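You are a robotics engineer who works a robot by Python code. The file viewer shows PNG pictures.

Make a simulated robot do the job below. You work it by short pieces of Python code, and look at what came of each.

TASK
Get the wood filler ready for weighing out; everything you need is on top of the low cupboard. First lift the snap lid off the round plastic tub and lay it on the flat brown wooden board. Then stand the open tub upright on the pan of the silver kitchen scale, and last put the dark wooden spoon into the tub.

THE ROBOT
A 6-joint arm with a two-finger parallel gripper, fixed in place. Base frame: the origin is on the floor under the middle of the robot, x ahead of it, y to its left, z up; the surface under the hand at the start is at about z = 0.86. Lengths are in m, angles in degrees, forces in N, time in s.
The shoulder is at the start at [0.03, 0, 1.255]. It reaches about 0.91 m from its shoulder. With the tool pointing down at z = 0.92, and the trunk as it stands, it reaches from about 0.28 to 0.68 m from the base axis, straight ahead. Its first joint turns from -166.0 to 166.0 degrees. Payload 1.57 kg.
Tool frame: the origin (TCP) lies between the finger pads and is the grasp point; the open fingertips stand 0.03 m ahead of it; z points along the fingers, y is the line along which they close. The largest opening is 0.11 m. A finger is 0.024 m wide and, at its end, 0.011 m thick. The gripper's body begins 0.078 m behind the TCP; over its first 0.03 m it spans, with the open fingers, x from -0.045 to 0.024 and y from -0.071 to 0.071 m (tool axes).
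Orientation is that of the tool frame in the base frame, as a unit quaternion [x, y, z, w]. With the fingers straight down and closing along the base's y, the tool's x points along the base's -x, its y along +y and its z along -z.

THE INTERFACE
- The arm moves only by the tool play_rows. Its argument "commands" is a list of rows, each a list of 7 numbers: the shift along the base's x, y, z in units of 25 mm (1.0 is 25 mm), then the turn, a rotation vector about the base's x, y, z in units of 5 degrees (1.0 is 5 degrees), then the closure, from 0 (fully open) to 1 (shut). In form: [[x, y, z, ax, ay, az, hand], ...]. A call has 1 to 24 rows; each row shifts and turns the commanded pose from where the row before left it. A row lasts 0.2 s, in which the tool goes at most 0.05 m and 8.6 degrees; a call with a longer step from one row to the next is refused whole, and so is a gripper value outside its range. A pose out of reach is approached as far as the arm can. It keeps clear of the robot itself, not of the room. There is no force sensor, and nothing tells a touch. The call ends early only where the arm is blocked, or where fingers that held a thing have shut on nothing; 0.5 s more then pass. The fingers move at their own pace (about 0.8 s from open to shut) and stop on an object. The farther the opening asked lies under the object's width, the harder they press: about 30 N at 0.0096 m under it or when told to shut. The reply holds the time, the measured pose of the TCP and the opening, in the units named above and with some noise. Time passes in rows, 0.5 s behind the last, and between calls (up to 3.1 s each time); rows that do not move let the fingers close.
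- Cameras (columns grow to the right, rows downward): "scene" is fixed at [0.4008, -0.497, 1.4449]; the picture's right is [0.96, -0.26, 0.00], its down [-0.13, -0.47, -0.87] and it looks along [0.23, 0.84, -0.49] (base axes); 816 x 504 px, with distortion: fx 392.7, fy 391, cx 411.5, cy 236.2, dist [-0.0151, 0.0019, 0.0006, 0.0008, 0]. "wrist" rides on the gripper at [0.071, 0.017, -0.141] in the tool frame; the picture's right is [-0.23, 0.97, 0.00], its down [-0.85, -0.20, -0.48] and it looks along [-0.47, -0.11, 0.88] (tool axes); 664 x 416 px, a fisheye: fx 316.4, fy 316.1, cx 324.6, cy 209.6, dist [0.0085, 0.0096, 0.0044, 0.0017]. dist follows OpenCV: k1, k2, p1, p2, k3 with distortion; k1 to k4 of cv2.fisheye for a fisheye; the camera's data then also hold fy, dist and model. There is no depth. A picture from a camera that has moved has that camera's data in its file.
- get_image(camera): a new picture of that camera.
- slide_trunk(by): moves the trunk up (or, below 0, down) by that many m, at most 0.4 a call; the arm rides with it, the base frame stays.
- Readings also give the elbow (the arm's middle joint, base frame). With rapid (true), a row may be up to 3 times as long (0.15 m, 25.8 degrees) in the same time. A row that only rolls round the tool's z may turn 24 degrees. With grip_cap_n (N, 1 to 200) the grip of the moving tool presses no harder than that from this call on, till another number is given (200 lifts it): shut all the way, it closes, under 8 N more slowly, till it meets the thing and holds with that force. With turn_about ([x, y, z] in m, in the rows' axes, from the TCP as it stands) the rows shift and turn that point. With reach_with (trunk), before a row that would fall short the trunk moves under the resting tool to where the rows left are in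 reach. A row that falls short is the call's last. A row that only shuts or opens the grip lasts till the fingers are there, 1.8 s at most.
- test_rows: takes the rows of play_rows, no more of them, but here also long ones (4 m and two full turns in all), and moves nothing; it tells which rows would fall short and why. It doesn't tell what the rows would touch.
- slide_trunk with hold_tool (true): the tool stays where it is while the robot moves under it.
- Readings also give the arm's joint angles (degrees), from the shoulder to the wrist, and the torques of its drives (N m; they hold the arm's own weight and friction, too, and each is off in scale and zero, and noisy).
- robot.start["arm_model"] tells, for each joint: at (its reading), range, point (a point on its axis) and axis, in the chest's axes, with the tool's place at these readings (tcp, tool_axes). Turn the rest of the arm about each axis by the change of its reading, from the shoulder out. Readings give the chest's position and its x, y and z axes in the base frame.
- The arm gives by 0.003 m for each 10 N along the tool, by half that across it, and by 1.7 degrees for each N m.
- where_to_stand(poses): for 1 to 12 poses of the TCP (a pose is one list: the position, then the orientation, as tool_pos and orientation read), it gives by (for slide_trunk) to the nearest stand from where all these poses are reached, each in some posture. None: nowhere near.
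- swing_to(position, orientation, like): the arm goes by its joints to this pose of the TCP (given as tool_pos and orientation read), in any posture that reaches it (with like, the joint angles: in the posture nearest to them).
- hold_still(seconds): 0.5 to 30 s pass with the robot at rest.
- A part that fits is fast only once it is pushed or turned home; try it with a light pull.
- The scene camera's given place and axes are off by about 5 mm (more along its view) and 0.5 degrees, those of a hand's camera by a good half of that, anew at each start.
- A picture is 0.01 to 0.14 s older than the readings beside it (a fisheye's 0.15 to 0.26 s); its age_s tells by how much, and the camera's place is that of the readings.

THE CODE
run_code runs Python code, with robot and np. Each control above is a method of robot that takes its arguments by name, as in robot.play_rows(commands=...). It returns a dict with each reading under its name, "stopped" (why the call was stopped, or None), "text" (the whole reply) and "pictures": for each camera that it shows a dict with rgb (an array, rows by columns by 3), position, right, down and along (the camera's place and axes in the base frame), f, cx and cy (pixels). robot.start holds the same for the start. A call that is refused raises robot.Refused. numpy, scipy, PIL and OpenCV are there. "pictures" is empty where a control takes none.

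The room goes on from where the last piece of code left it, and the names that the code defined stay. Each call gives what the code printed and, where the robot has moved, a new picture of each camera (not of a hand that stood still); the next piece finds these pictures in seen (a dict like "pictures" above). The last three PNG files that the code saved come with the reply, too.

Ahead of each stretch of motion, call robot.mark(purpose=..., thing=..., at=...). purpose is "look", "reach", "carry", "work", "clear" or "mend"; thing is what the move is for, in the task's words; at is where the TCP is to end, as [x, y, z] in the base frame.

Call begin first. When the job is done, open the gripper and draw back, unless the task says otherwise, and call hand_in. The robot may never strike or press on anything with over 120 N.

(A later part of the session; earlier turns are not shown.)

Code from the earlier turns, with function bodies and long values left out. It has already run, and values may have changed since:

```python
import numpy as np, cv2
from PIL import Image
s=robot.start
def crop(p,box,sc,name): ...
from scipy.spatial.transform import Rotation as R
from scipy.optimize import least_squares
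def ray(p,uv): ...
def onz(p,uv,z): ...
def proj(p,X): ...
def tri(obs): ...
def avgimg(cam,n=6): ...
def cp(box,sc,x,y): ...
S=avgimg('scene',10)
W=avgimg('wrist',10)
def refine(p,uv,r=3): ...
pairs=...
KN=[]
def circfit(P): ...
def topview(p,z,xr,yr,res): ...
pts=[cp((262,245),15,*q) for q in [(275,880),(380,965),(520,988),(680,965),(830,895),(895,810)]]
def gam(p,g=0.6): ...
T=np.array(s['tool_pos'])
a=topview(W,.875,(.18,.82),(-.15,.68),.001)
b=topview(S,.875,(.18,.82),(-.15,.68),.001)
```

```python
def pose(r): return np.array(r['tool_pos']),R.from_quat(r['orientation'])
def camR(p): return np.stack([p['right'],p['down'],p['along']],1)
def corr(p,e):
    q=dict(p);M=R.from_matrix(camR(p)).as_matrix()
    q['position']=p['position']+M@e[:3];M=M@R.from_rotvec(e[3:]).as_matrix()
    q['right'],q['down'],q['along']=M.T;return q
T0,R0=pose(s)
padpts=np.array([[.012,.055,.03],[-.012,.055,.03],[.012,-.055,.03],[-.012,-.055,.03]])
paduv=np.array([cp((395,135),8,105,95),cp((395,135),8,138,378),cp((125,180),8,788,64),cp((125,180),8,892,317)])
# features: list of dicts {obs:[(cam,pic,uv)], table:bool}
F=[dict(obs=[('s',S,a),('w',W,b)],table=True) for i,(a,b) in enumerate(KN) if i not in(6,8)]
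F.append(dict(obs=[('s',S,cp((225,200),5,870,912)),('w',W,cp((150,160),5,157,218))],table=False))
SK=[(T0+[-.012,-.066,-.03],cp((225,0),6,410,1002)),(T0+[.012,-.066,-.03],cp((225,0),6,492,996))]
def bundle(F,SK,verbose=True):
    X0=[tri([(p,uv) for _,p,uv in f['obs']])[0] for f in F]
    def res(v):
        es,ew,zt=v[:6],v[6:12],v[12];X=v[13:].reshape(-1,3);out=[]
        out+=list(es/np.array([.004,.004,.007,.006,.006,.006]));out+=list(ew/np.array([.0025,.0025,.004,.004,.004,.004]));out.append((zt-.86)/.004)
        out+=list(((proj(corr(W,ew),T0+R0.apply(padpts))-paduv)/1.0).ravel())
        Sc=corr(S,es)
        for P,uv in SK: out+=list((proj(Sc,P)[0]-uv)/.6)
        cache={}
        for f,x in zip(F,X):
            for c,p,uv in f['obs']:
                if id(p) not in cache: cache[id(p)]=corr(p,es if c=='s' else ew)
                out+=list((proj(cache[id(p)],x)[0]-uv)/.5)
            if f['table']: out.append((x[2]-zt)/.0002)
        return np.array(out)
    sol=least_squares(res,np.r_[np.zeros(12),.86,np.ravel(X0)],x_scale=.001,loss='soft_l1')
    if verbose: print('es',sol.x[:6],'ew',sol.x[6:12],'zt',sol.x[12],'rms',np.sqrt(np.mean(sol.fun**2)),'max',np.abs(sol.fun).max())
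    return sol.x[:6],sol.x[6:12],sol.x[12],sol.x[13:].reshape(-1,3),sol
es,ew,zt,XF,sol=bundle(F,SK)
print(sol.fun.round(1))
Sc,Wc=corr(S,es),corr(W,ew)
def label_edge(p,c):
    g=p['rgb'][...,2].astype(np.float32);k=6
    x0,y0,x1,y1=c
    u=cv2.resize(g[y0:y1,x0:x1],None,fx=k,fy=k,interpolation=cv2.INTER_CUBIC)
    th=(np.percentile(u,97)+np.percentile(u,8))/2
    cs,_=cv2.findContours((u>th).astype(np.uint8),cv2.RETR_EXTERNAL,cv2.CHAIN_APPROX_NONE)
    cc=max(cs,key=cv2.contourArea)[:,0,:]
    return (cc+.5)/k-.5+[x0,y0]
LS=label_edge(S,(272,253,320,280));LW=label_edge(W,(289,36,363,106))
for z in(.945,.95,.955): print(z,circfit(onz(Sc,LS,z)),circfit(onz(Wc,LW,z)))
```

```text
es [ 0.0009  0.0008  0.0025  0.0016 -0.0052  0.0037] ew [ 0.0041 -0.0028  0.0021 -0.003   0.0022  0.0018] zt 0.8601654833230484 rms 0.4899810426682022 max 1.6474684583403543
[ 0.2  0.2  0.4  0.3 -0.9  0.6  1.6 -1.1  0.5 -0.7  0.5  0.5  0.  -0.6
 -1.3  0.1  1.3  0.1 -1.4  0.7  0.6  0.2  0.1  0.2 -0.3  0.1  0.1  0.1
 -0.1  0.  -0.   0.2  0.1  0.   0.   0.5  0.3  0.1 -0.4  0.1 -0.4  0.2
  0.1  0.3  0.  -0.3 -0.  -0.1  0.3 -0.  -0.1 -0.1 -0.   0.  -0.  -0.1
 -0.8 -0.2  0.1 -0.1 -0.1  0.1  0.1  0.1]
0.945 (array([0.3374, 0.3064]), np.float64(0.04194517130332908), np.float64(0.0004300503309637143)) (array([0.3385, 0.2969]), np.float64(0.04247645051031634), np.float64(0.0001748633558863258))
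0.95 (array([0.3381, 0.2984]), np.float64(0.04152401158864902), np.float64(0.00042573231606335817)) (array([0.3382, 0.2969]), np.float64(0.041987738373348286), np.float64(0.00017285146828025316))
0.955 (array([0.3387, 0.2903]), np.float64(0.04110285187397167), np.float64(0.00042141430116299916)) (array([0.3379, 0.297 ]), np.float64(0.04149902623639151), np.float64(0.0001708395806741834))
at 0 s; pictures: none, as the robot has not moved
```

```python
from scipy.interpolate import PchipInterpolator
from scipy.spatial.transform import Slerp
cur=dict(p=T0.copy(),R=R0);last=s
RD=R.from_quat([0,1,0,0])
def plan(wps,v=.04,w=7.,g=0.,nmin=3,start=None):
    """smooth path through waypoints [(pos,rot or None[,grip])]; v,w = peak step per row"""
    st=start or cur
    P=[st['p']];Q=[st['R']];G=[g]
    for wp in wps:
        P.append(np.array(wp[0],float));Q.append(wp[1] if wp[1] is not None else Q[-1]);G.append(wp[2] if len(wp)>2 else G[-1])
    P=np.array(P)
    d=[max(np.linalg.norm(P[i+1]-P[i])/v,np.degrees((Q[i+1]*Q[i].inv()).magnitude())/w,1e-3) for i in range(len(P)-1)]
    u=np.r_[0,np.cumsum(d)]
    fp=PchipInterpolator(u,P);fr=Slerp(u,R.concatenate(Q))
    uu=np.linspace(0,u[-1],400);uu[-1]=u[-1];pp=fp(uu);rr=fr(uu)
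    L=np.r_[0,np.cumsum(np.maximum(np.linalg.norm(np.diff(pp,axis=0),axis=1)/v,np.degrees((rr[1:]*rr[:-1].inv()).magnitude())/w)+1e-9)]
    n=nmin
    while True:
        i=np.arange(n);wt=np.minimum(1,np.minimum((i+.7)/2.2,(n-1-i+.5)/2.5))
        if wt.max()/wt.sum()*L[-1]<=1.0001: break
        n+=1
    us=np.clip(np.interp(np.cumsum(wt)/wt.sum()*L[-1],L,uu),0,u[-1])
    rows=[];p0,r0=st['p'],st['R']
    for x in us:
        p1=fp(x);r1=fr(x)
        rows.append([*((p1-p0)/.025),*((r1*r0.inv()).as_rotvec(degrees=True)/5),float(np.interp(x,u,G))]);p0,r0=p1,r1
    return [[float(a) for a in r] for r in rows]
def play(rows,**kw):
    global last
    for i in range(0,len(rows),24):
        ch=rows[i:i+24]
        last=robot.play_rows(commands=ch,**kw)
        for r in ch:
            cur['p']=cur['p']+np.array(r[:3])*.025;cur['R']=R.from_rotvec(np.array(r[3:6])*5,degrees=True)*cur['R']
        if last['stopped']:
            print('STOPPED',last['stopped']);cur['p'],cur['R']=pose(last);break
    print(last['text']);print('commanded',cur['p'],cur['R'].as_quat())
    return last
rows=plan([([.375,.297,1.015],RD)],g=0)
print(len(rows),robot.test_rows(commands=rows)['text'])
robot.mark(purpose='reach',thing='snap lid',at=[.374,.297,.973])
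play(rows)
S1=avgimg('scene');W1=avgimg('wrist');r1=last
crop(W1,(0,0,664,416),2,'a.png');crop(S1,(245,190,365,320),8,'b.png')
```

```text
8 every row is in reach
time: 2.1
tool_pos: [0.3716, 0.2968, 1.0145]
orientation: [0.0, 1.0, 0.0, -0.001]
opening: 0.1102
joint angles: [-40.8, 39.1, 0.0, 106.4, -10.3, 40.1, 30.5]
joint torques: [-0.01, -17.41, -1.17, -5.09, 0.11, -0.14, 0.05]
elbow: [0.2123, 0.1611, 1.4987]
joints allow a turn about the tool's z of: [140.0, -200.0]
trunk travel left (down, up): [-0.248, 0.342]
chest position: [0.0001, 0.0001, 1.2554]
chest axes: [[1.0, 0.0, 0.0], [0.0, 1.0, 0.0001], [0.0, -0.0001, 1.0]]
commanded [0.375 0.297 1.015] [0. 1. 0. 0.]
at 2 s; pictures: scene, wrist, a.png, b.png
```

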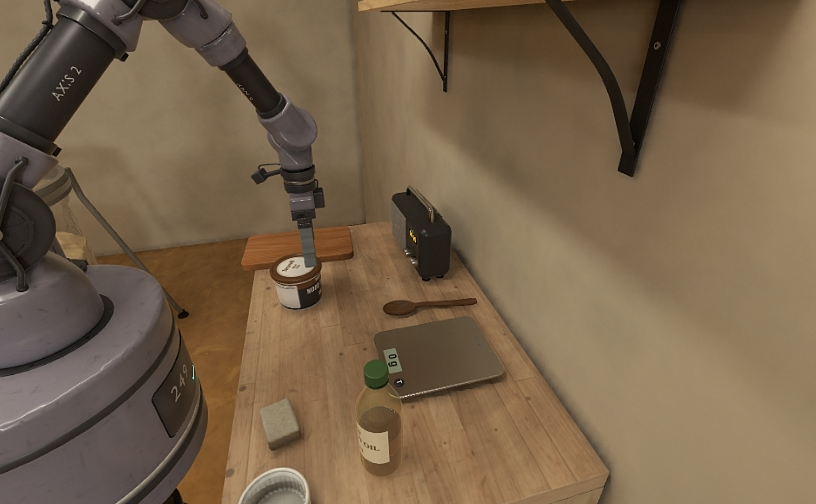

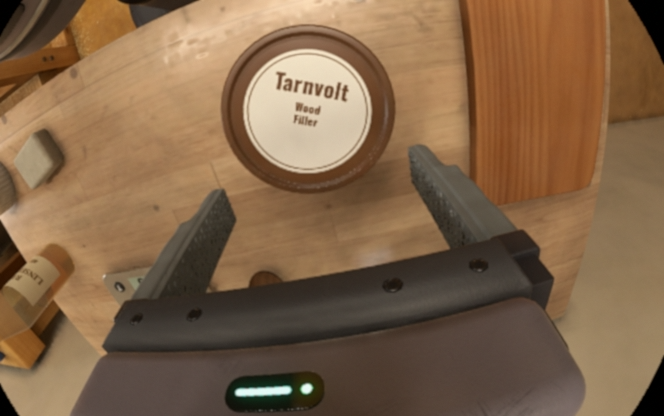

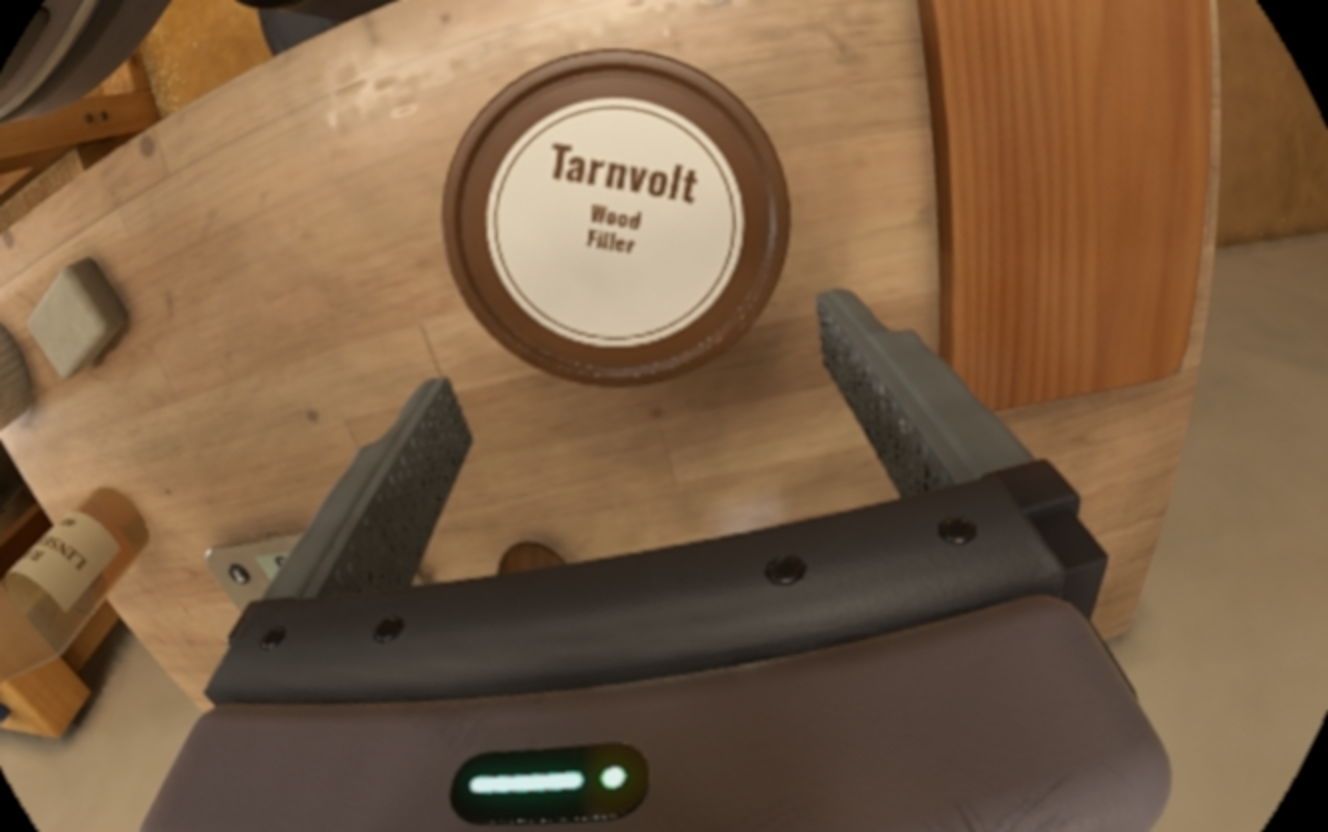

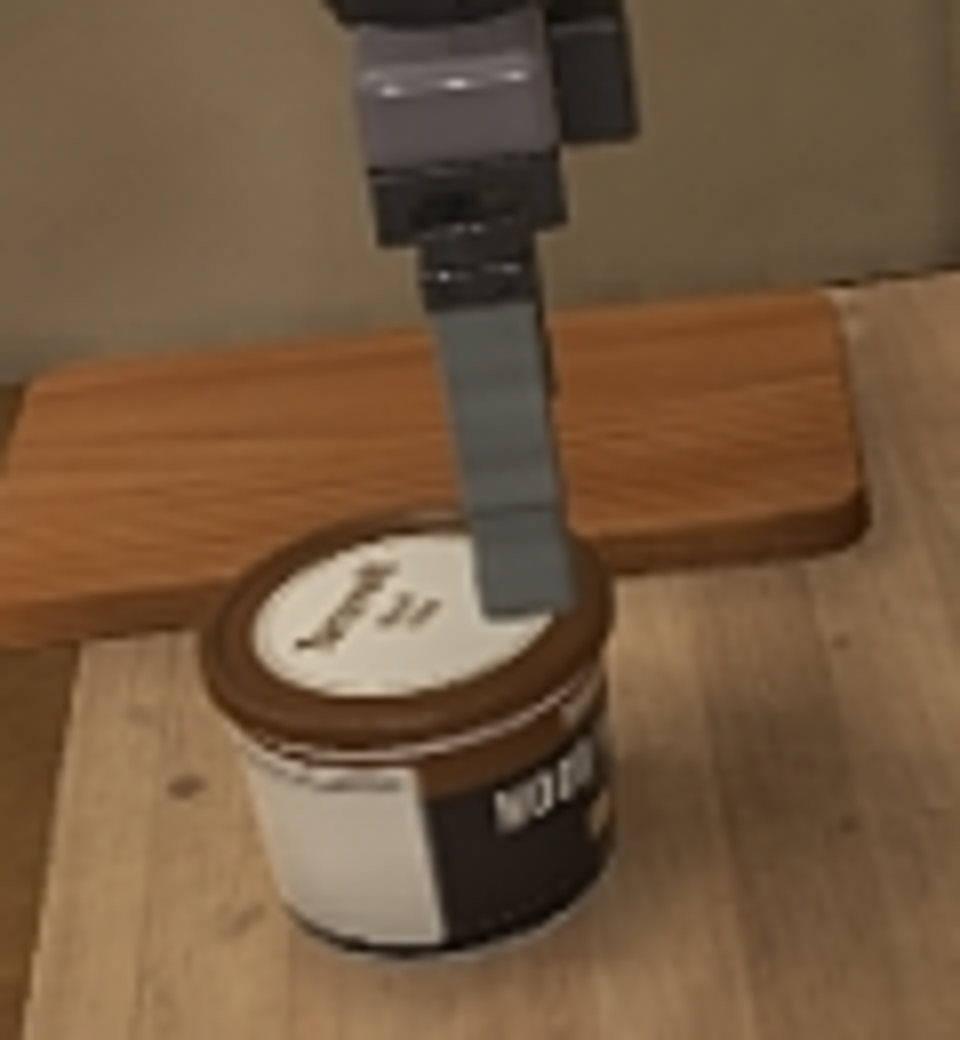

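```python
print({k:v for k,v in W1.items() if k!='rgb'}); print(seen['wrist']['position'])
T1,R1=pose(r1)
# camera in tool
cT=R0.inv().apply(W['position']-T0);print(cT,R1.inv().apply(W1['position']-T1))
W1c=corr(W1,ew)
print(proj(W1c,XF)*2)
for i,uv in [(0,(312,416)),(2,(148,147)),(5,(657,413))]:
    F[i]['obs'].append(('w',W1,refine(W1,cp((0,0),2,*uv),4)))
F[7]['obs'].append(('w',W1,cp((0,0),2,239,574)))
LW1=label_edge(W1,(238,44,378,180))
def ctr(p,L,z): 
    c=circfit(onz(p,L,z))[0];return proj(p,[*c,z])[0]
F.append(dict(obs=[('s',S,ctr(Sc,LS,.951)),('w',W,ctr(Wc,LW,.951)),('w',W1,ctr(W1c,LW1,.951))],table=False))
SK+=[(T1+[-.012,-.066,-.03],cp((245,190),8,484,619)),(T1+[.012,-.066,-.03],cp((245,190),8,573,610))]
es,ew,zt,XF,sol=bundle(F,SK);print(sol.fun.round(1));print(XF)
Sc,Wc,W1c=corr(S,es),corr(W,ew),corr(W1,ew)
for z in(.947,.95,.953): print(z,circfit(onz(Wc,LW,z)),circfit(onz(W1c,LW1,z)))
# lid outline
from scipy.ndimage import map_coordinates
def radial_edge(p,c,z,r0,r1,angs,sign=1,ch=None):
    g=p['rgb'].astype(float).mean(2) if ch is None else p['rgb'][...,ch].astype(float);rs=np.linspace(r0,r1,120);out=[]
    for a in np.radians(angs):
        P=np.c_[c[0]+rs*np.cos(a),c[1]+rs*np.sin(a),np.full(len(rs),z)];uv=proj(p,P)
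        v=map_coordinates(g,[uv[:,1],uv[:,0]],order=3);i=np.argmax(sign*np.gradient(v));out.append(P[i])
    return np.array(out)
for z in(.945,.949,.953):
    print(z,[circfit(radial_edge(p,XF[-1],z,.052,.064,range(0,360,10))) for p in(Wc,W1c)])
im=cv2.resize(S['rgb'][245:315,262:332],None,fx=15,fy=15,interpolation=cv2.INTER_CUBIC)
def drawc(im,p,box,sc,c,r,z,col,n=90):
    a=np.linspace(0,2*np.pi,n);uv=(proj(p,np.c_[c[0]+r*np.cos(a),c[1]+r*np.sin(a),np.full(n,z)])-box+.5)*sc-.5
    for u in uv: cv2.circle(im,(int(u[0]),int(u[1])),2,col,-1)
c=XF[-1]
drawc(im,Sc,(262,245),15,c,.058,.953,(0,255,0));drawc(im,Sc,(262,245),15,c,.058,.945,(255,0,0));drawc(im,Sc,(262,245),15,c,.05,.86,(0,0,255));drawc(im,Sc,(262,245),15,c,.052,.93,(255,255,0))
Image.fromarray(im).save('a.png')
crop(gam(W1,.8),(210,15,410,205),5,'b.png')
```

```text
{'position': array([0.3031, 0.3131, 1.154 ]), 'right': array([ 0.2273,  0.9739, -0.0009]), 'down': array([ 0.8552, -0.1991,  0.4784]), 'along': array([ 0.4656, -0.1095, -0.8782]), 'f': 316.4, 'cx': 324.6, 'cy': 209.6, 'fy': 316.1, 'dist': array([0.0085, 0.0096, 0.0044, 0.0017]), 'model': 'fisheye', 'age_s': 0.205}
[0.3031 0.3131 1.154 ]
[ 0.0713  0.0169 -0.1406] [ 0.0688  0.0163 -0.1394]
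[[307.1331 415.8158]
 [342.117  482.4898]
 [141.392  145.1768]
 [749.4946 543.0577]
 [671.5417 708.4714]
 [654.0695 412.8186]
 [722.6983 -12.7631]
 [234.223  574.9461]]
es [ 0.0007  0.0009 -0.0024  0.0007 -0.0029  0.0028] ew [ 0.0036 -0.0033  0.0005 -0.005   0.0042  0.0047] zt 0.8570608246707856 rms 0.7550480388891764 max 2.5319179258973654
[ 0.2  0.2 -0.3  0.1 -0.5  0.5  1.4 -1.3  0.1 -1.2  1.   1.2 -0.7 -1.2
 -0.7 -0.5  1.5  1.  -0.7  1.6  0.9  0.3  0.   0.1 -0.3 -2.5  0.5 -1.9
 -0.4  0.2 -0.1  0.9 -0.1 -0.7  0.  -0.   0.   0.5  0.3 -0.1  0.1  1.9
 -0.1  0.7  0.7 -2.4 -1.5 -0.1 -0.1  0.4  0.1  0.1  0.   0.1  0.3  0.1
 -0.1  0.   0.2 -0.   0.1  0.2 -0.1 -0.3  0.  -0.2 -1.  -0.2  0.1 -0.1
  0.   0.2  1.2 -0.1 -0.6  0.1 -0.1 -0.1 -0.4  0.4  0.2 -0.2]
[[ 0.4114  0.0902  0.8571]
 [ 0.4589  0.0903  0.8571]
 [ 0.2303  0.0522  0.857 ]
 [ 0.5568  0.322   0.8571]
 [ 0.7131  0.2406  0.8571]
 [ 0.4564  0.2858  0.8571]
 [ 0.2583  0.3625  0.857 ]
 [ 0.5031 -0.0248  0.8761]
 [ 0.3384  0.2975  0.9491]]
0.947 (array([0.3383, 0.2978]), np.float64(0.04240720612985602), np.float64(0.0001755169823462944)) (array([0.3388, 0.2972]), np.float64(0.04220902801763291), np.float64(7.864819165151234e-05))
0.95 (array([0.3382, 0.2978]), np.float64(0.04211391305442021), np.float64(0.00017430308687329217)) (array([0.3383, 0.2975]), np.float64(0.041591240526071334), np.float64(7.749706661219785e-05))
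0.953 (array([0.338 , 0.2978]), np.float64(0.04182061997898292), np.float64(0.00017308919140028795)) (array([0.3377, 0.2978]), np.float64(0.04097345303450694), np.float64(7.634594157288302e-05))
0.945 [(array([0.3402, 0.2981]), np.float64(0.05767522347771713), np.float64(0.0014064548127478182)), (array([0.3382, 0.2965]), np.float64(0.05788476638140857), np.float64(0.0019282216354676337))]
0.949 [(array([0.34  , 0.2982]), np.float64(0.05713875107082225), np.float64(0.0013858210970592825)), (array([0.3387, 0.2975]), np.float64(0.05754126075791244), np.float64(0.00014466817559615362))]
0.953 [(array([0.3397, 0.2982]), np.float64(0.0566090370322858), np.float64(0.0013750777789224638)), (array([0.338 , 0.2979]), np.float64(0.05639982980889116), np.float64(0.00019803551526281692))]
at 2 s; pictures: a.png, b.png
```

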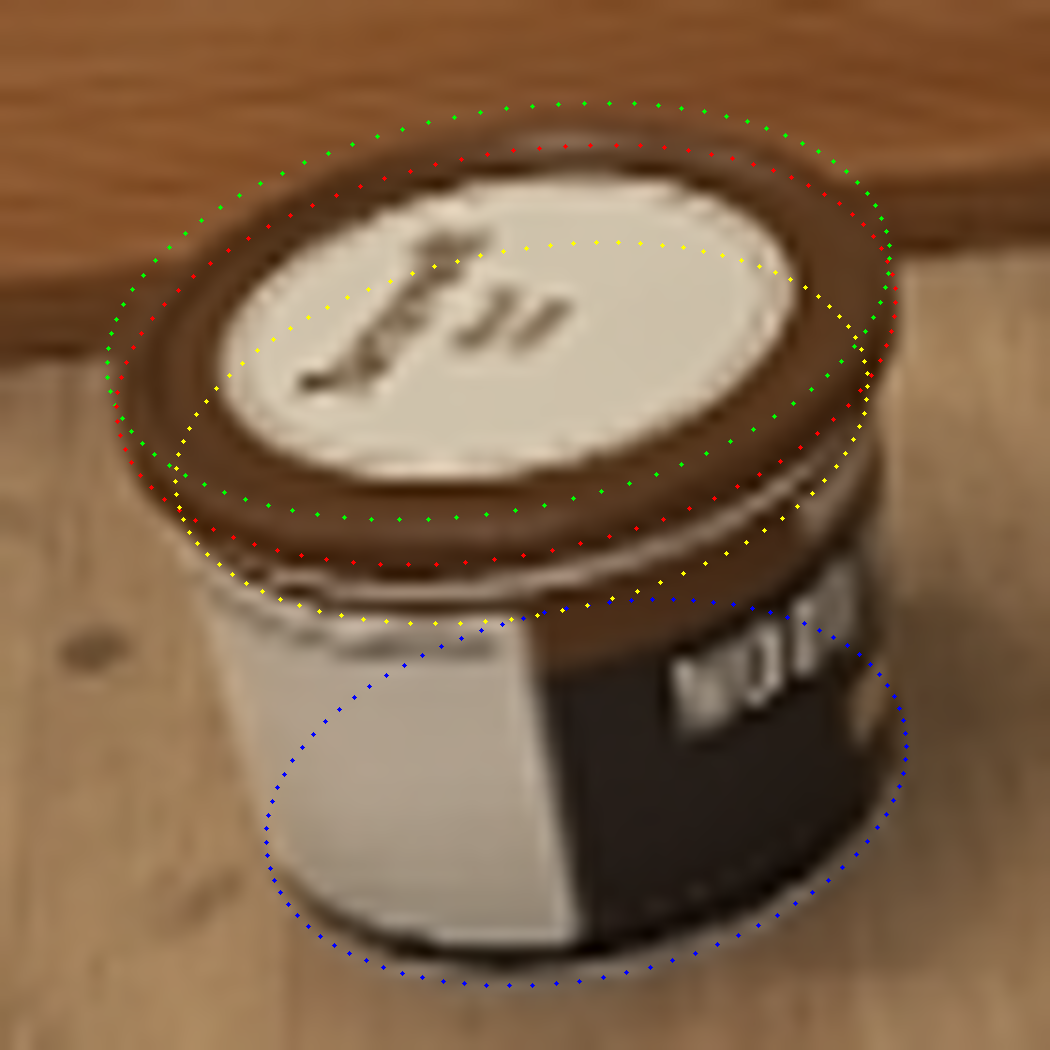

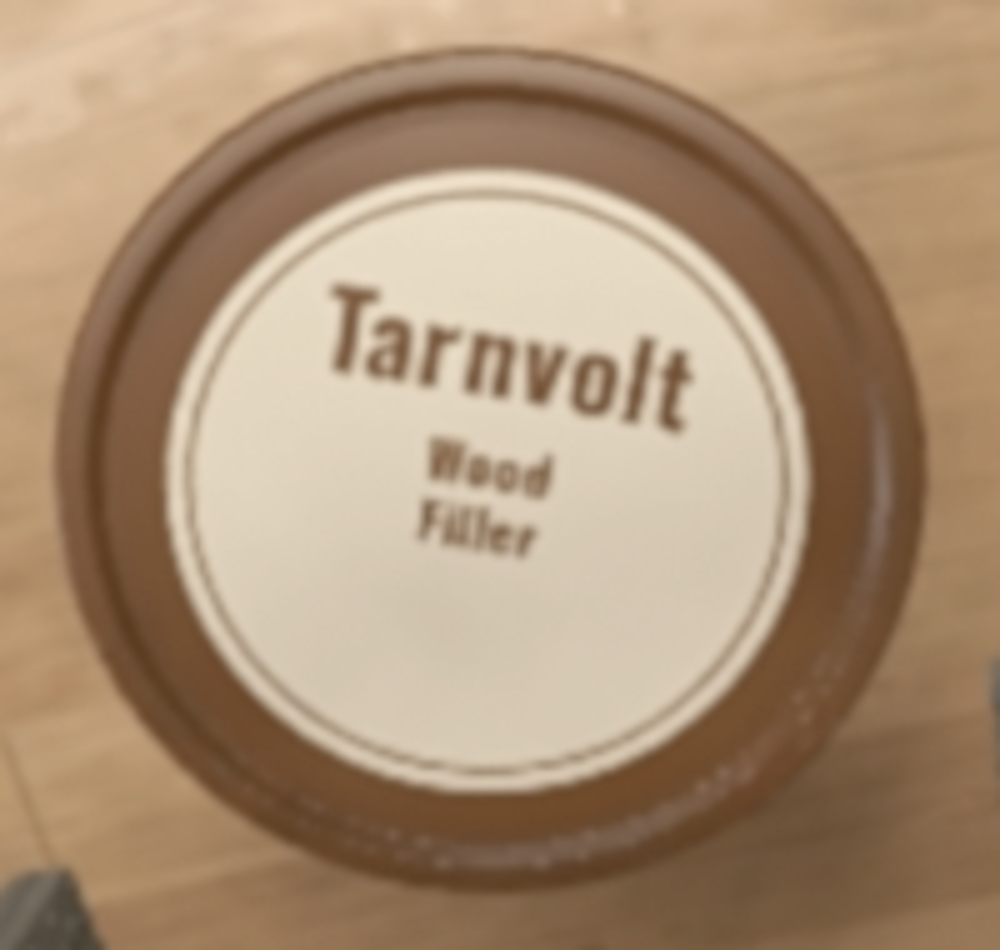

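```python
robot.mark(purpose='reach',thing='snap lid',at=[.372,.298,.9715])
rows=plan([([.378,.298,.988],None),([.377,.298,.975],None),([.3722,.298,.9715],None)],v=.014,g=0)
print(len(rows));play(rows)
S2=avgimg('scene');W2=avgimg('wrist');r2=last
print(W2['position'])
crop(gam(W2,.8),(190,10,470,250),4,'a.png');crop(S2,(255,220,345,320),10,'b.png')
```

```text
6
time: 3.6
tool_pos: [0.3716, 0.2978, 0.9712]
orientation: [0.002, 1.0, 0.001, 0.001]
opening: 0.1102
joint angles: [-41.0, 44.4, 0.0, 106.6, -8.5, 33.4, 32.6]
joint torques: [0.05, -17.07, -0.46, -3.24, -0.16, 0.29, 0.01]
elbow: [0.2313, 0.1775, 1.4772]
joints allow a turn about the tool's z of: [140.0, -200.0]
trunk travel left (down, up): [-0.248, 0.342]
chest position: [0.0004, 0.0004, 1.2553]
chest axes: [[1.0, 0.0, -0.0002], [0.0, 1.0, -0.0002], [0.0002, 0.0002, 1.0]]
commanded [0.3722 0.298  0.9715] [0. 1. 0. 0.]
[0.3003 0.3137 1.1129]
at 4 s; pictures: scene, wrist, a.png, b.png
```

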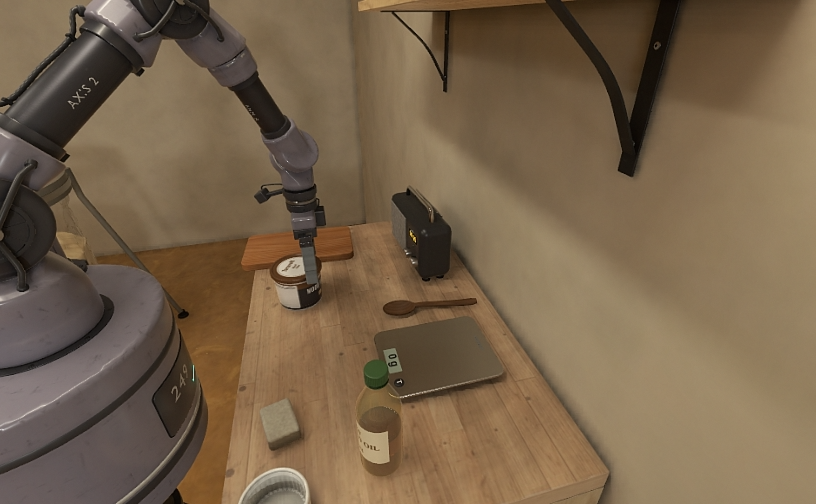

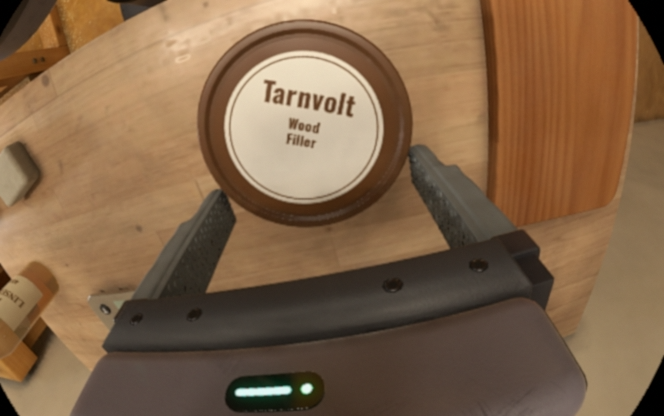

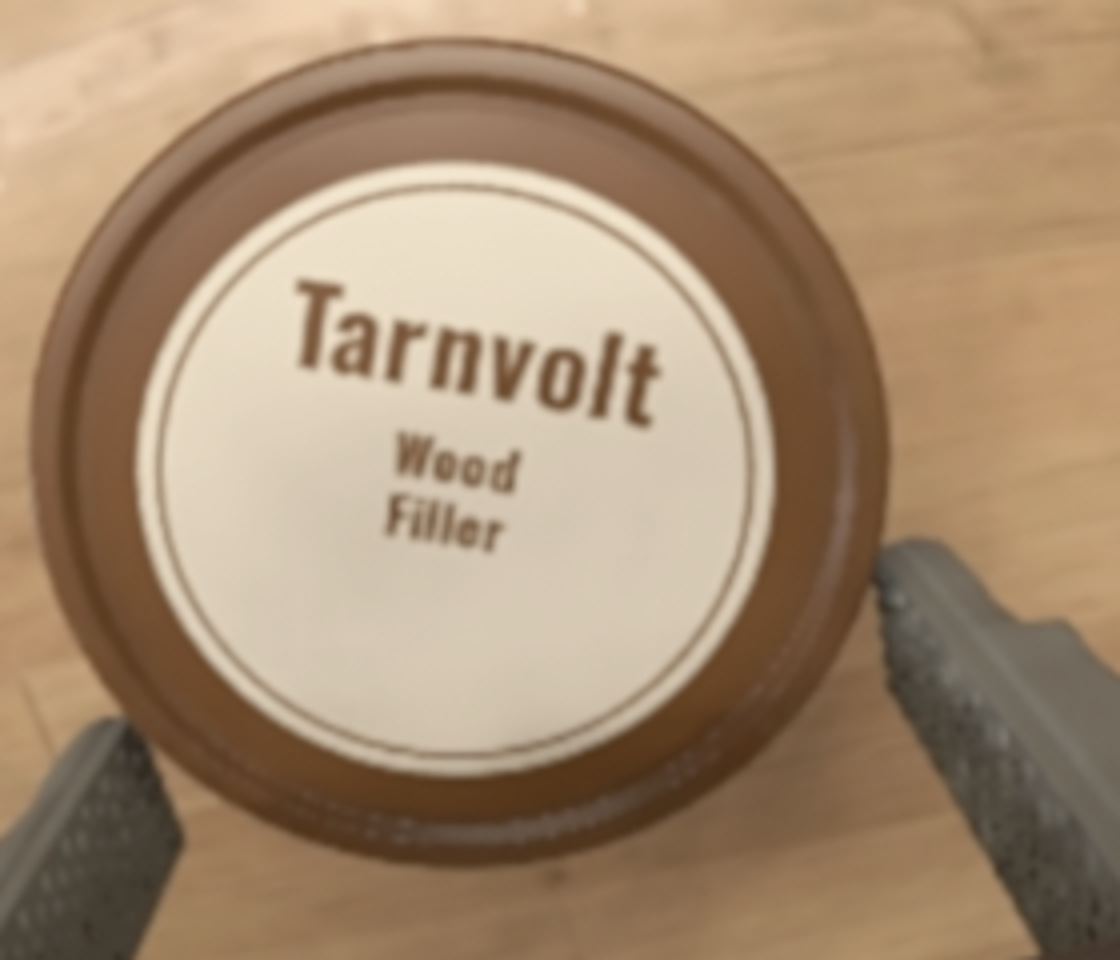

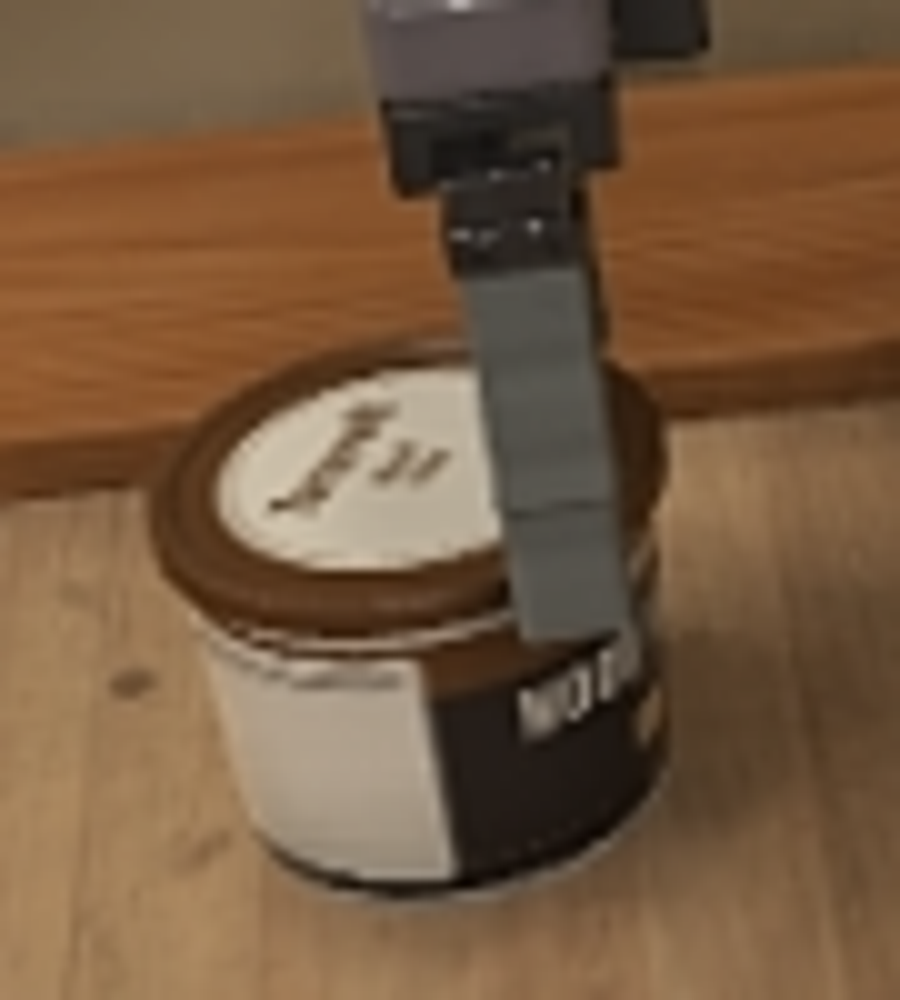

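```python
W2c=corr(W2,ew)
LW2=label_edge(W2,(220,46,390,208))
for z in(.947,.95,.953): print(z,circfit(onz(W2c,LW2,z)),circfit(radial_edge(W2c,XF[-1],z,.054,.063,range(90,270,5))))
LS2=label_edge(S2,(272,253,320,280))
d=np.abs(S2['rgb'].astype(int)-S['rgb'].astype(int)).astype(np.uint8)
crop(np.clip(d.astype(int)*4,0,255).astype(np.uint8),(255,220,345,320),8,'a.png')
def fitdisc(p,L,r,x0):
    L=L[::10];d=ray(p,L)
    def f(v):
        n=np.array([v[3],v[4],1.]);n/=np.linalg.norm(n)
        t=((v[:3]-p['position'])@n)/(d@n);P=p['position']+d*t[:,None]
        return np.linalg.norm(P-v[:3],axis=1)-r
    so=least_squares(f,x0,x_scale=.001,ftol=1e-12,gtol=1e-14);return so.x,np.std(so.fun)
print(fitdisc(W2c,LW2,.042,[.338,.297,.95,0,0]),fitdisc(W1c,LW1,.042,[.338,.297,.95,0,0]))
```

```text
0.947 (array([0.3377, 0.2976]), np.float64(0.04285137926008344), np.float64(0.00010394677048806752)) (array([0.3378, 0.2977]), np.float64(0.05888852063081109), np.float64(7.885358510189341e-05))
0.95 (array([0.337, 0.298]), np.float64(0.0420669283348875), np.float64(0.00010204388797440824)) (array([0.3371, 0.298 ]), np.float64(0.05781829097656159), np.float64(7.780096130488935e-05))
0.953 (array([0.3363, 0.2983]), np.float64(0.04128247740969794), np.float64(0.00010014100546074887)) (array([0.3364, 0.2984]), np.float64(0.05673537955303234), np.float64(0.00011065779846130277))
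(array([0.337 , 0.2981, 0.9504, 0.0088, 0.0051]), np.float64(9.28669156758924e-05)) (array([ 0.3386,  0.2973,  0.9478, -0.0145, -0.0006]), np.float64(6.285451288036985e-05))
at 4 s; pictures: a.png
```

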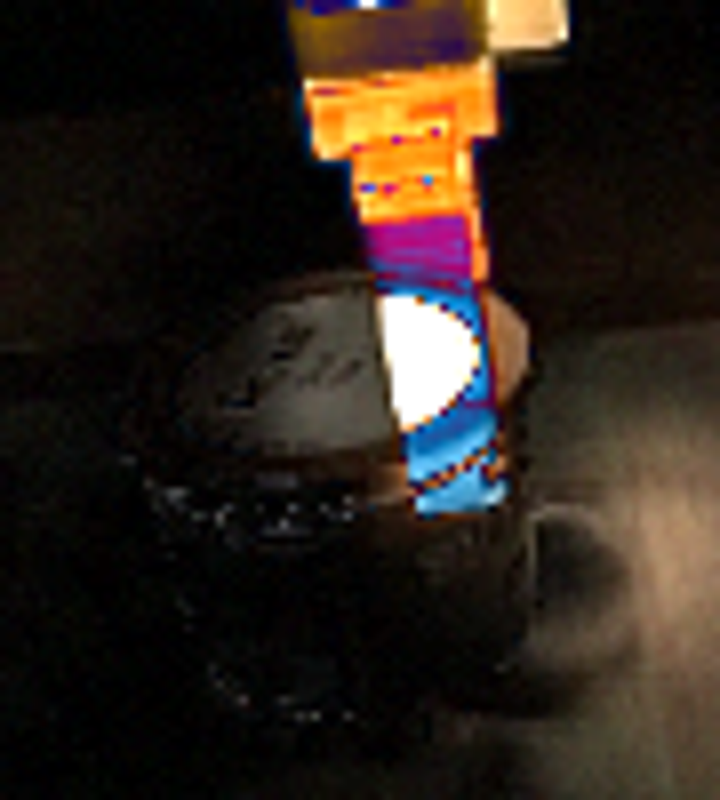

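```python
robot.mark(purpose='reach',thing='snap lid',at=[.3717,.298,.9695])
play([[-.02,0,-.08,0,0,0,0],[0,0,0,0,0,0,1]],grip_cap_n=20)
S3=avgimg('scene',3);W3=avgimg('wrist',3);r3=last
W3c=corr(W3,ew);print(W3['position'],fitdisc(W3c,label_edge(W3,(215,36,395,212)),.042,[.338,.297,.95,0,0]))
crop(gam(W3,.8),(190,10,470,250),4,'a.png');crop(S3,(255,220,345,320),10,'b.png')
```

```text
time: 4.6
tool_pos: [0.3706, 0.2977, 0.969]
orientation: [-0.001, 1.0, 0.001, 0.0]
opening: 0.1082
joint angles: [-41.1, 44.8, 0.0, 106.5, -8.4, 33.1, 32.5]
joint torques: [0.33, -16.5, -0.43, -3.69, 0.13, 0.32, 0.15]
elbow: [0.2324, 0.1791, 1.473]
joints allow a turn about the tool's z of: [140.0, -200.0]
trunk travel left (down, up): [-0.248, 0.342]
chest position: [0.0002, 0.0003, 1.2553]
chest axes: [[1.0, 0.0, -0.0001], [0.0, 1.0, 0.0], [0.0001, 0.0, 1.0]]
commanded [0.3717 0.298  0.9695] [0. 1. 0. 0.]
[0.2998 0.3123 1.11  ] (array([0.3381, 0.296 , 0.9502, 0.017 , 0.0106]), np.float64(0.00012955367254695546))
at 5 s; pictures: scene, wrist, a.png, b.png
```

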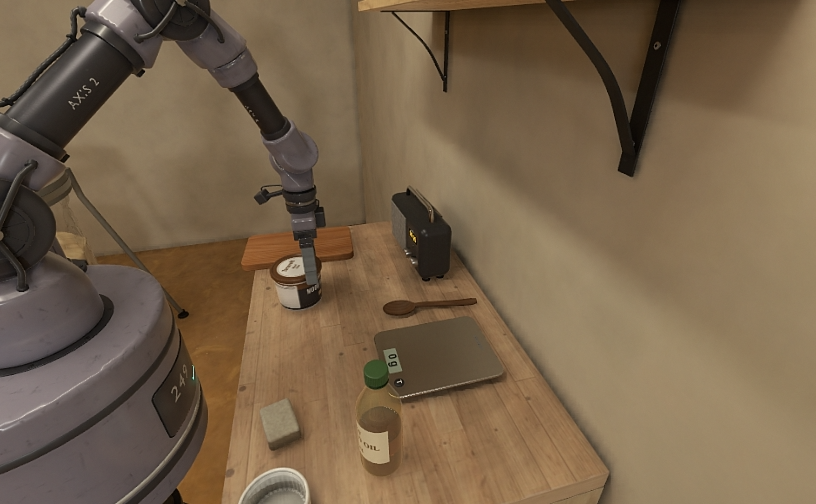

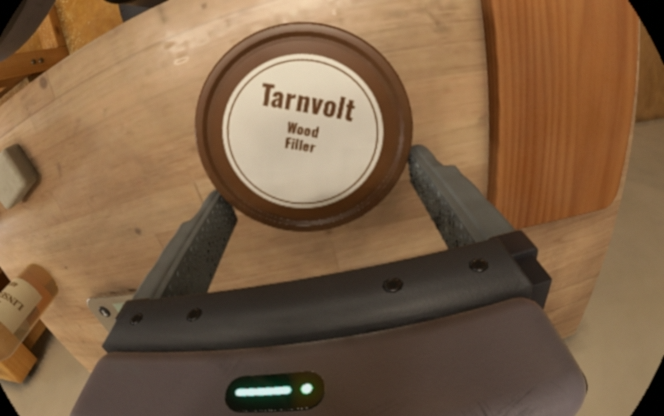

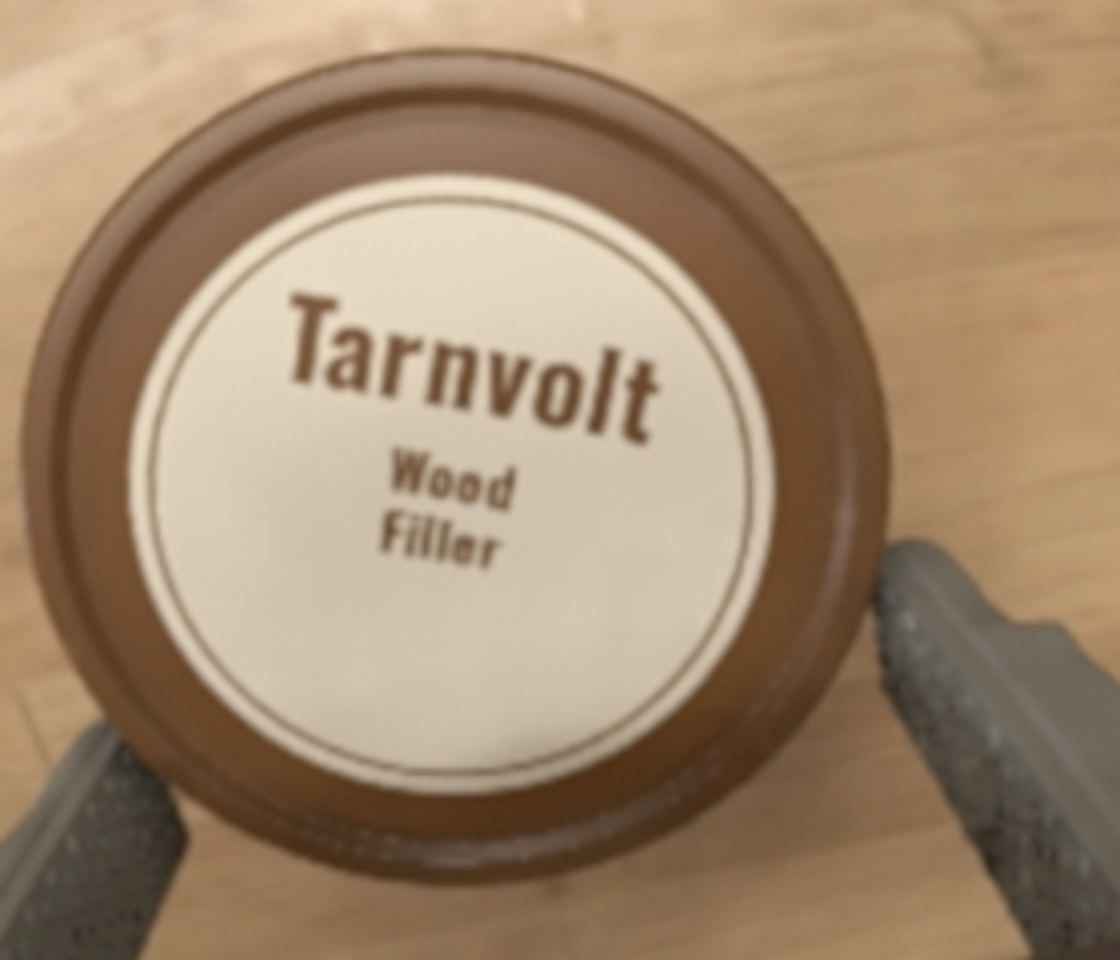

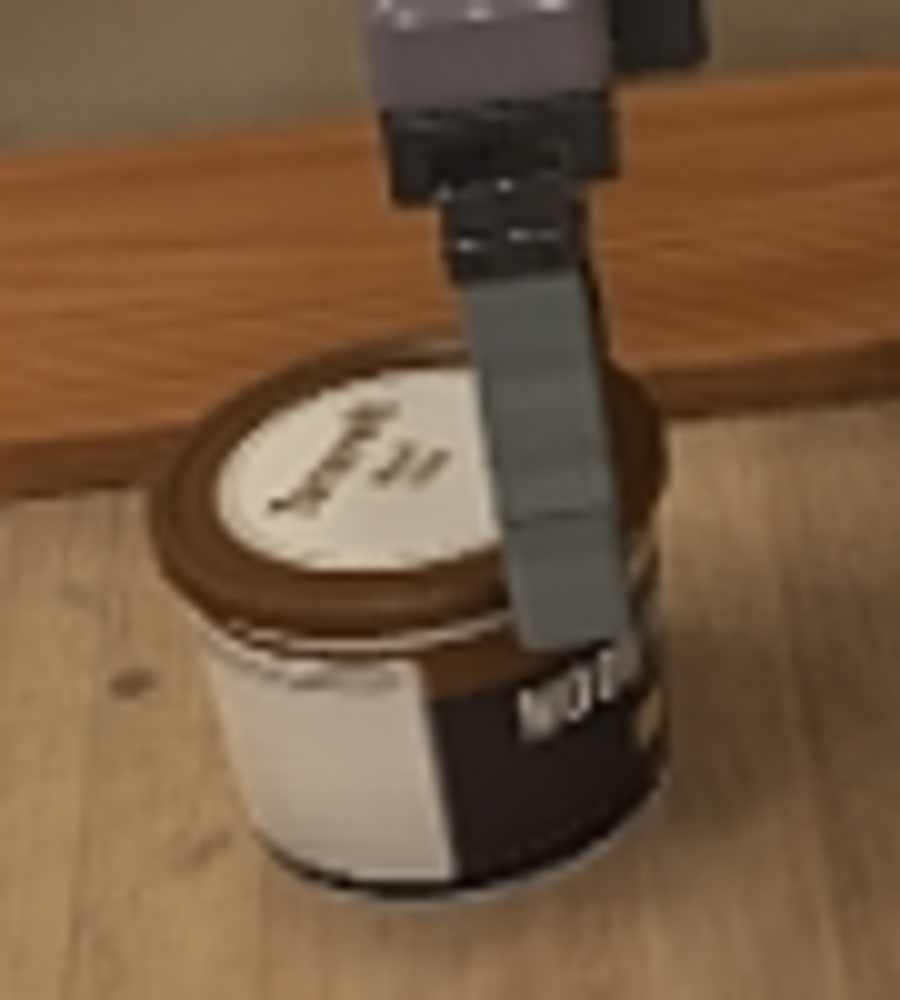

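```python
robot.mark(purpose='work',thing='snap lid',at=[.3717,.298,.9845])
play([[0,0,d/25,0,0,0,1] for d in (2,3,3,3.5,3.5)])
S4=avgimg('scene',3);W4=avgimg('wrist',3);r4=last
W4c=corr(W4,ew);print(W4['position'],fitdisc(W4c,label_edge(W4,(215,36,395,212)),.042,[.338,.297,.96,0,0]))
crop(gam(W4,.8),(190,10,470,250),4,'a.png');crop(S4,(255,220,345,320),10,'b.png')
```

```text
time: 6.1
tool_pos: [0.3711, 0.2979, 0.9839]
orientation: [0.0, 1.0, 0.002, -0.001]
opening: 0.1026
joint angles: [-41.1, 42.9, 0.0, 106.5, -8.7, 35.5, 31.6]
joint torques: [0.28, -18.06, -0.65, -4.37, 0.16, 0.0, -0.01]
elbow: [0.2267, 0.1719, 1.4806]
joints allow a turn about the tool's z of: [140.0, -200.0]
trunk travel left (down, up): [-0.248, 0.342]
chest position: [0.0002, 0.0002, 1.2553]
chest axes: [[1.0, 0.0, -0.0001], [0.0, 1.0, 0.0], [0.0001, 0.0, 1.0]]
commanded [0.3717 0.298  0.9845] [0. 1. 0. 0.]
[0.3003 0.3151 1.1247] (array([ 0.333 ,  0.2984,  0.9639, -0.007 , -0.0055]), np.float64(6.545263469121223e-05))
at 6 s; pictures: scene, wrist, a.png, b.png
```

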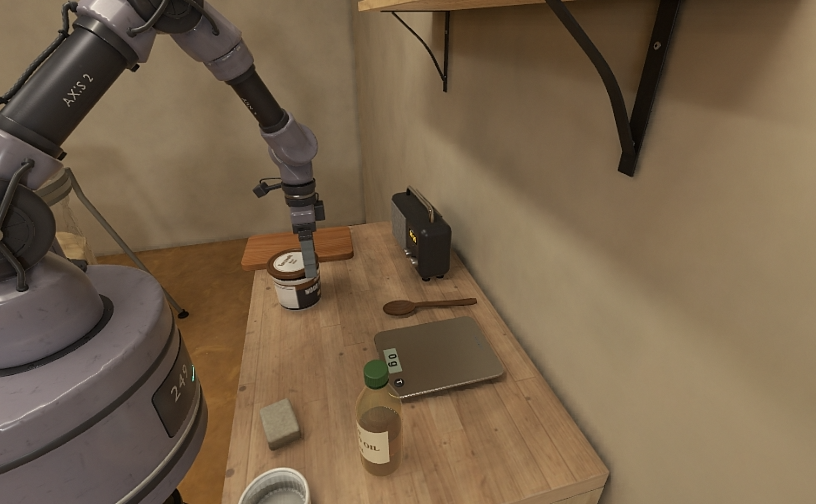

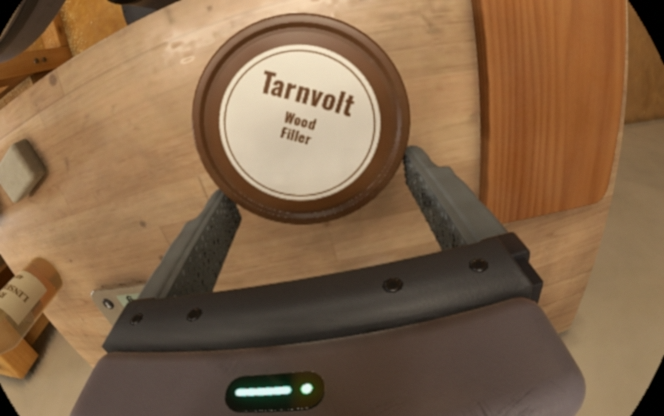

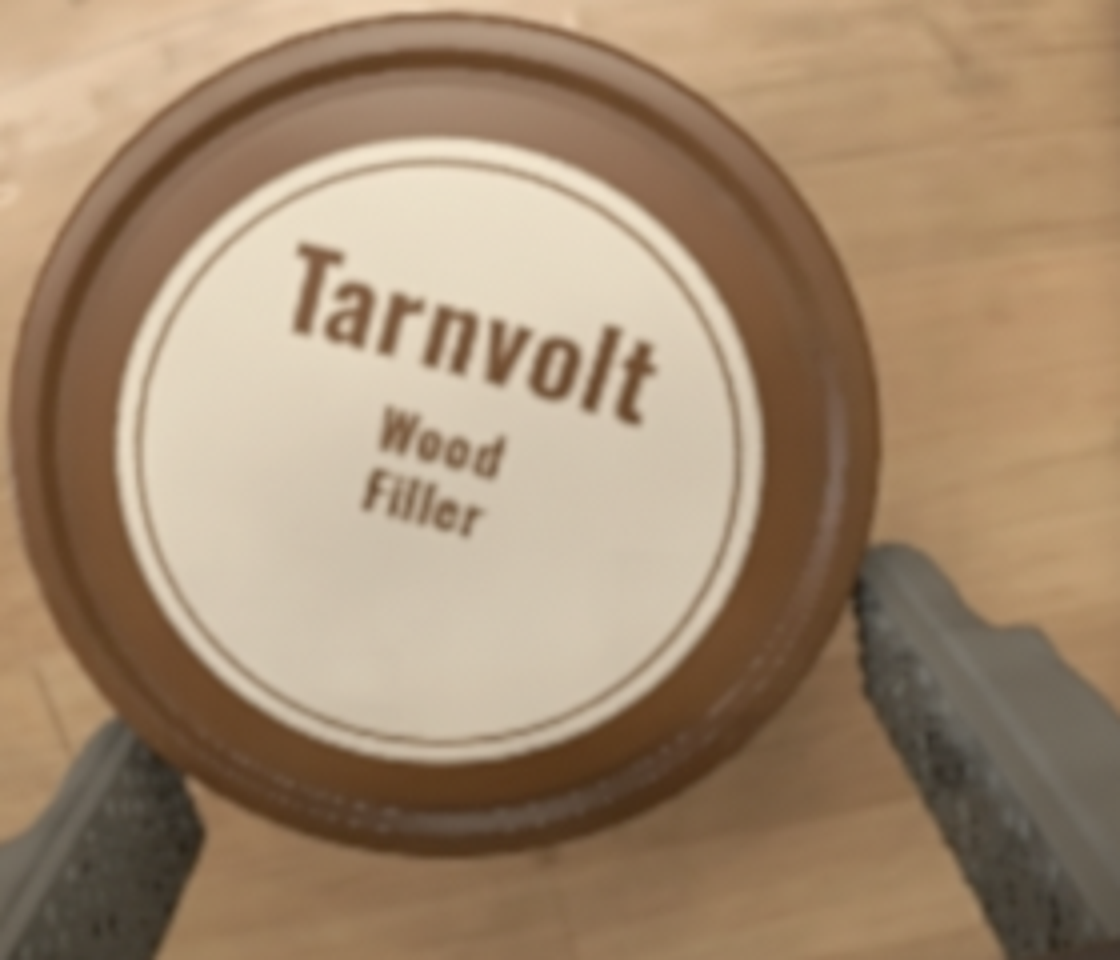

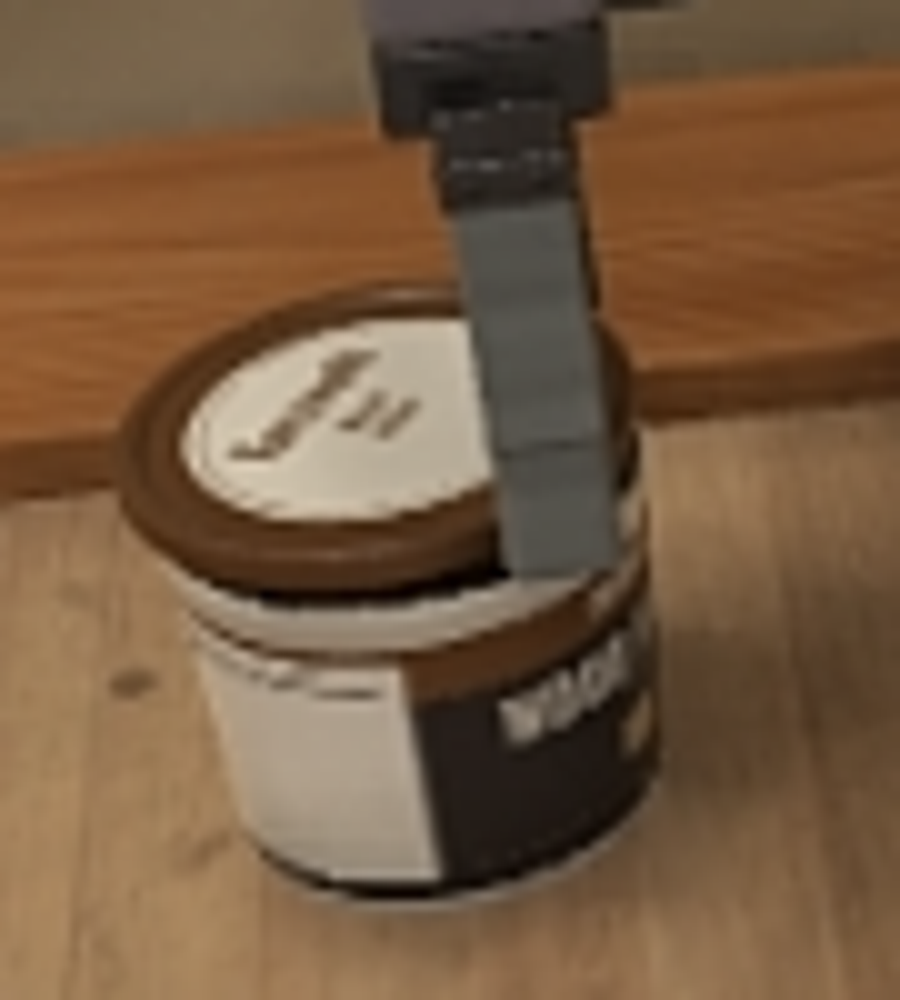

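```python
p=robot.get_image(camera='wrist')['pictures']['wrist']
fd=fitdisc(corr(p,ew),label_edge(p,(205,20,395,212)),.042,[.338,.297,.96,0,0]);print(fd)
rows=plan([([.372,.315,1.003],None),([.374,.43,1.0],None),([.376,.515,.955],None),([.376,.527,.918],None)],v=.036,g=1)+[[0,0,-.2,0,0,0,1],[0,0,-.1,0,0,0,1]]
t=robot.test_rows(commands=rows)['text'];print(len(rows),t)
if abs(fd[0][2]-.964)<.004 and fd[0][0]>.328 and 'every row' in t:
    robot.mark(purpose='carry',thing='snap lid',at=[.376,.527,.9105])
    play(rows,grip_cap_n=10)
    S5=avgimg('scene',6);W5=avgimg('wrist',6);r5=last
    W5c=corr(W5,ew);print(W5['position'],fitdisc(W5c,label_edge(W5,(205,20,395,212)),.042,[.338,.527,.89,0,0]))
    crop(W5,(0,0,664,416),2,'a.png');crop(S5,(235,200,365,320),8,'b.png')
```

```text
(array([ 0.333 ,  0.2984,  0.9639, -0.0068, -0.0058]), np.float64(6.560941556992301e-05))
12 every row is in reach
STOPPED stopped in row 12: the held thing left the tool; the commanded pose is now the measured one
time: 9.4
tool_pos: [0.3736, 0.5267, 0.9117]
orientation: [0.001, 1.0, 0.0, 0.0]
opening: 0.09
joint angles: [-56.8, 77.1, 0.0, 45.7, -18.4, 67.1, 38.5]
joint torques: [-0.04, -22.78, -0.14, -6.64, 0.08, -0.11, 0.09]
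elbow: [0.219, 0.2894, 1.296]
joints allow a turn about the tool's z of: [130.0, -210.0]
trunk travel left (down, up): [-0.248, 0.342]
chest position: [0.0001, 0.0001, 1.2553]
chest axes: [[1.0, 0.0, 0.0], [0.0, 1.0, 0.0001], [0.0, -0.0001, 1.0]]
stopped in row 12: the held thing left the tool; the commanded pose is now the measured one
commanded [0.3736 0.5267 0.9117] [0.001 1.    0.    0.   ]
[0.3038 0.5431 1.0512] (array([ 0.3225,  0.5242,  0.8927,  0.0083, -0.1903]), np.float64(0.0012325521471580289))
at 10 s; pictures: scene, wrist, a.png, b.png
```

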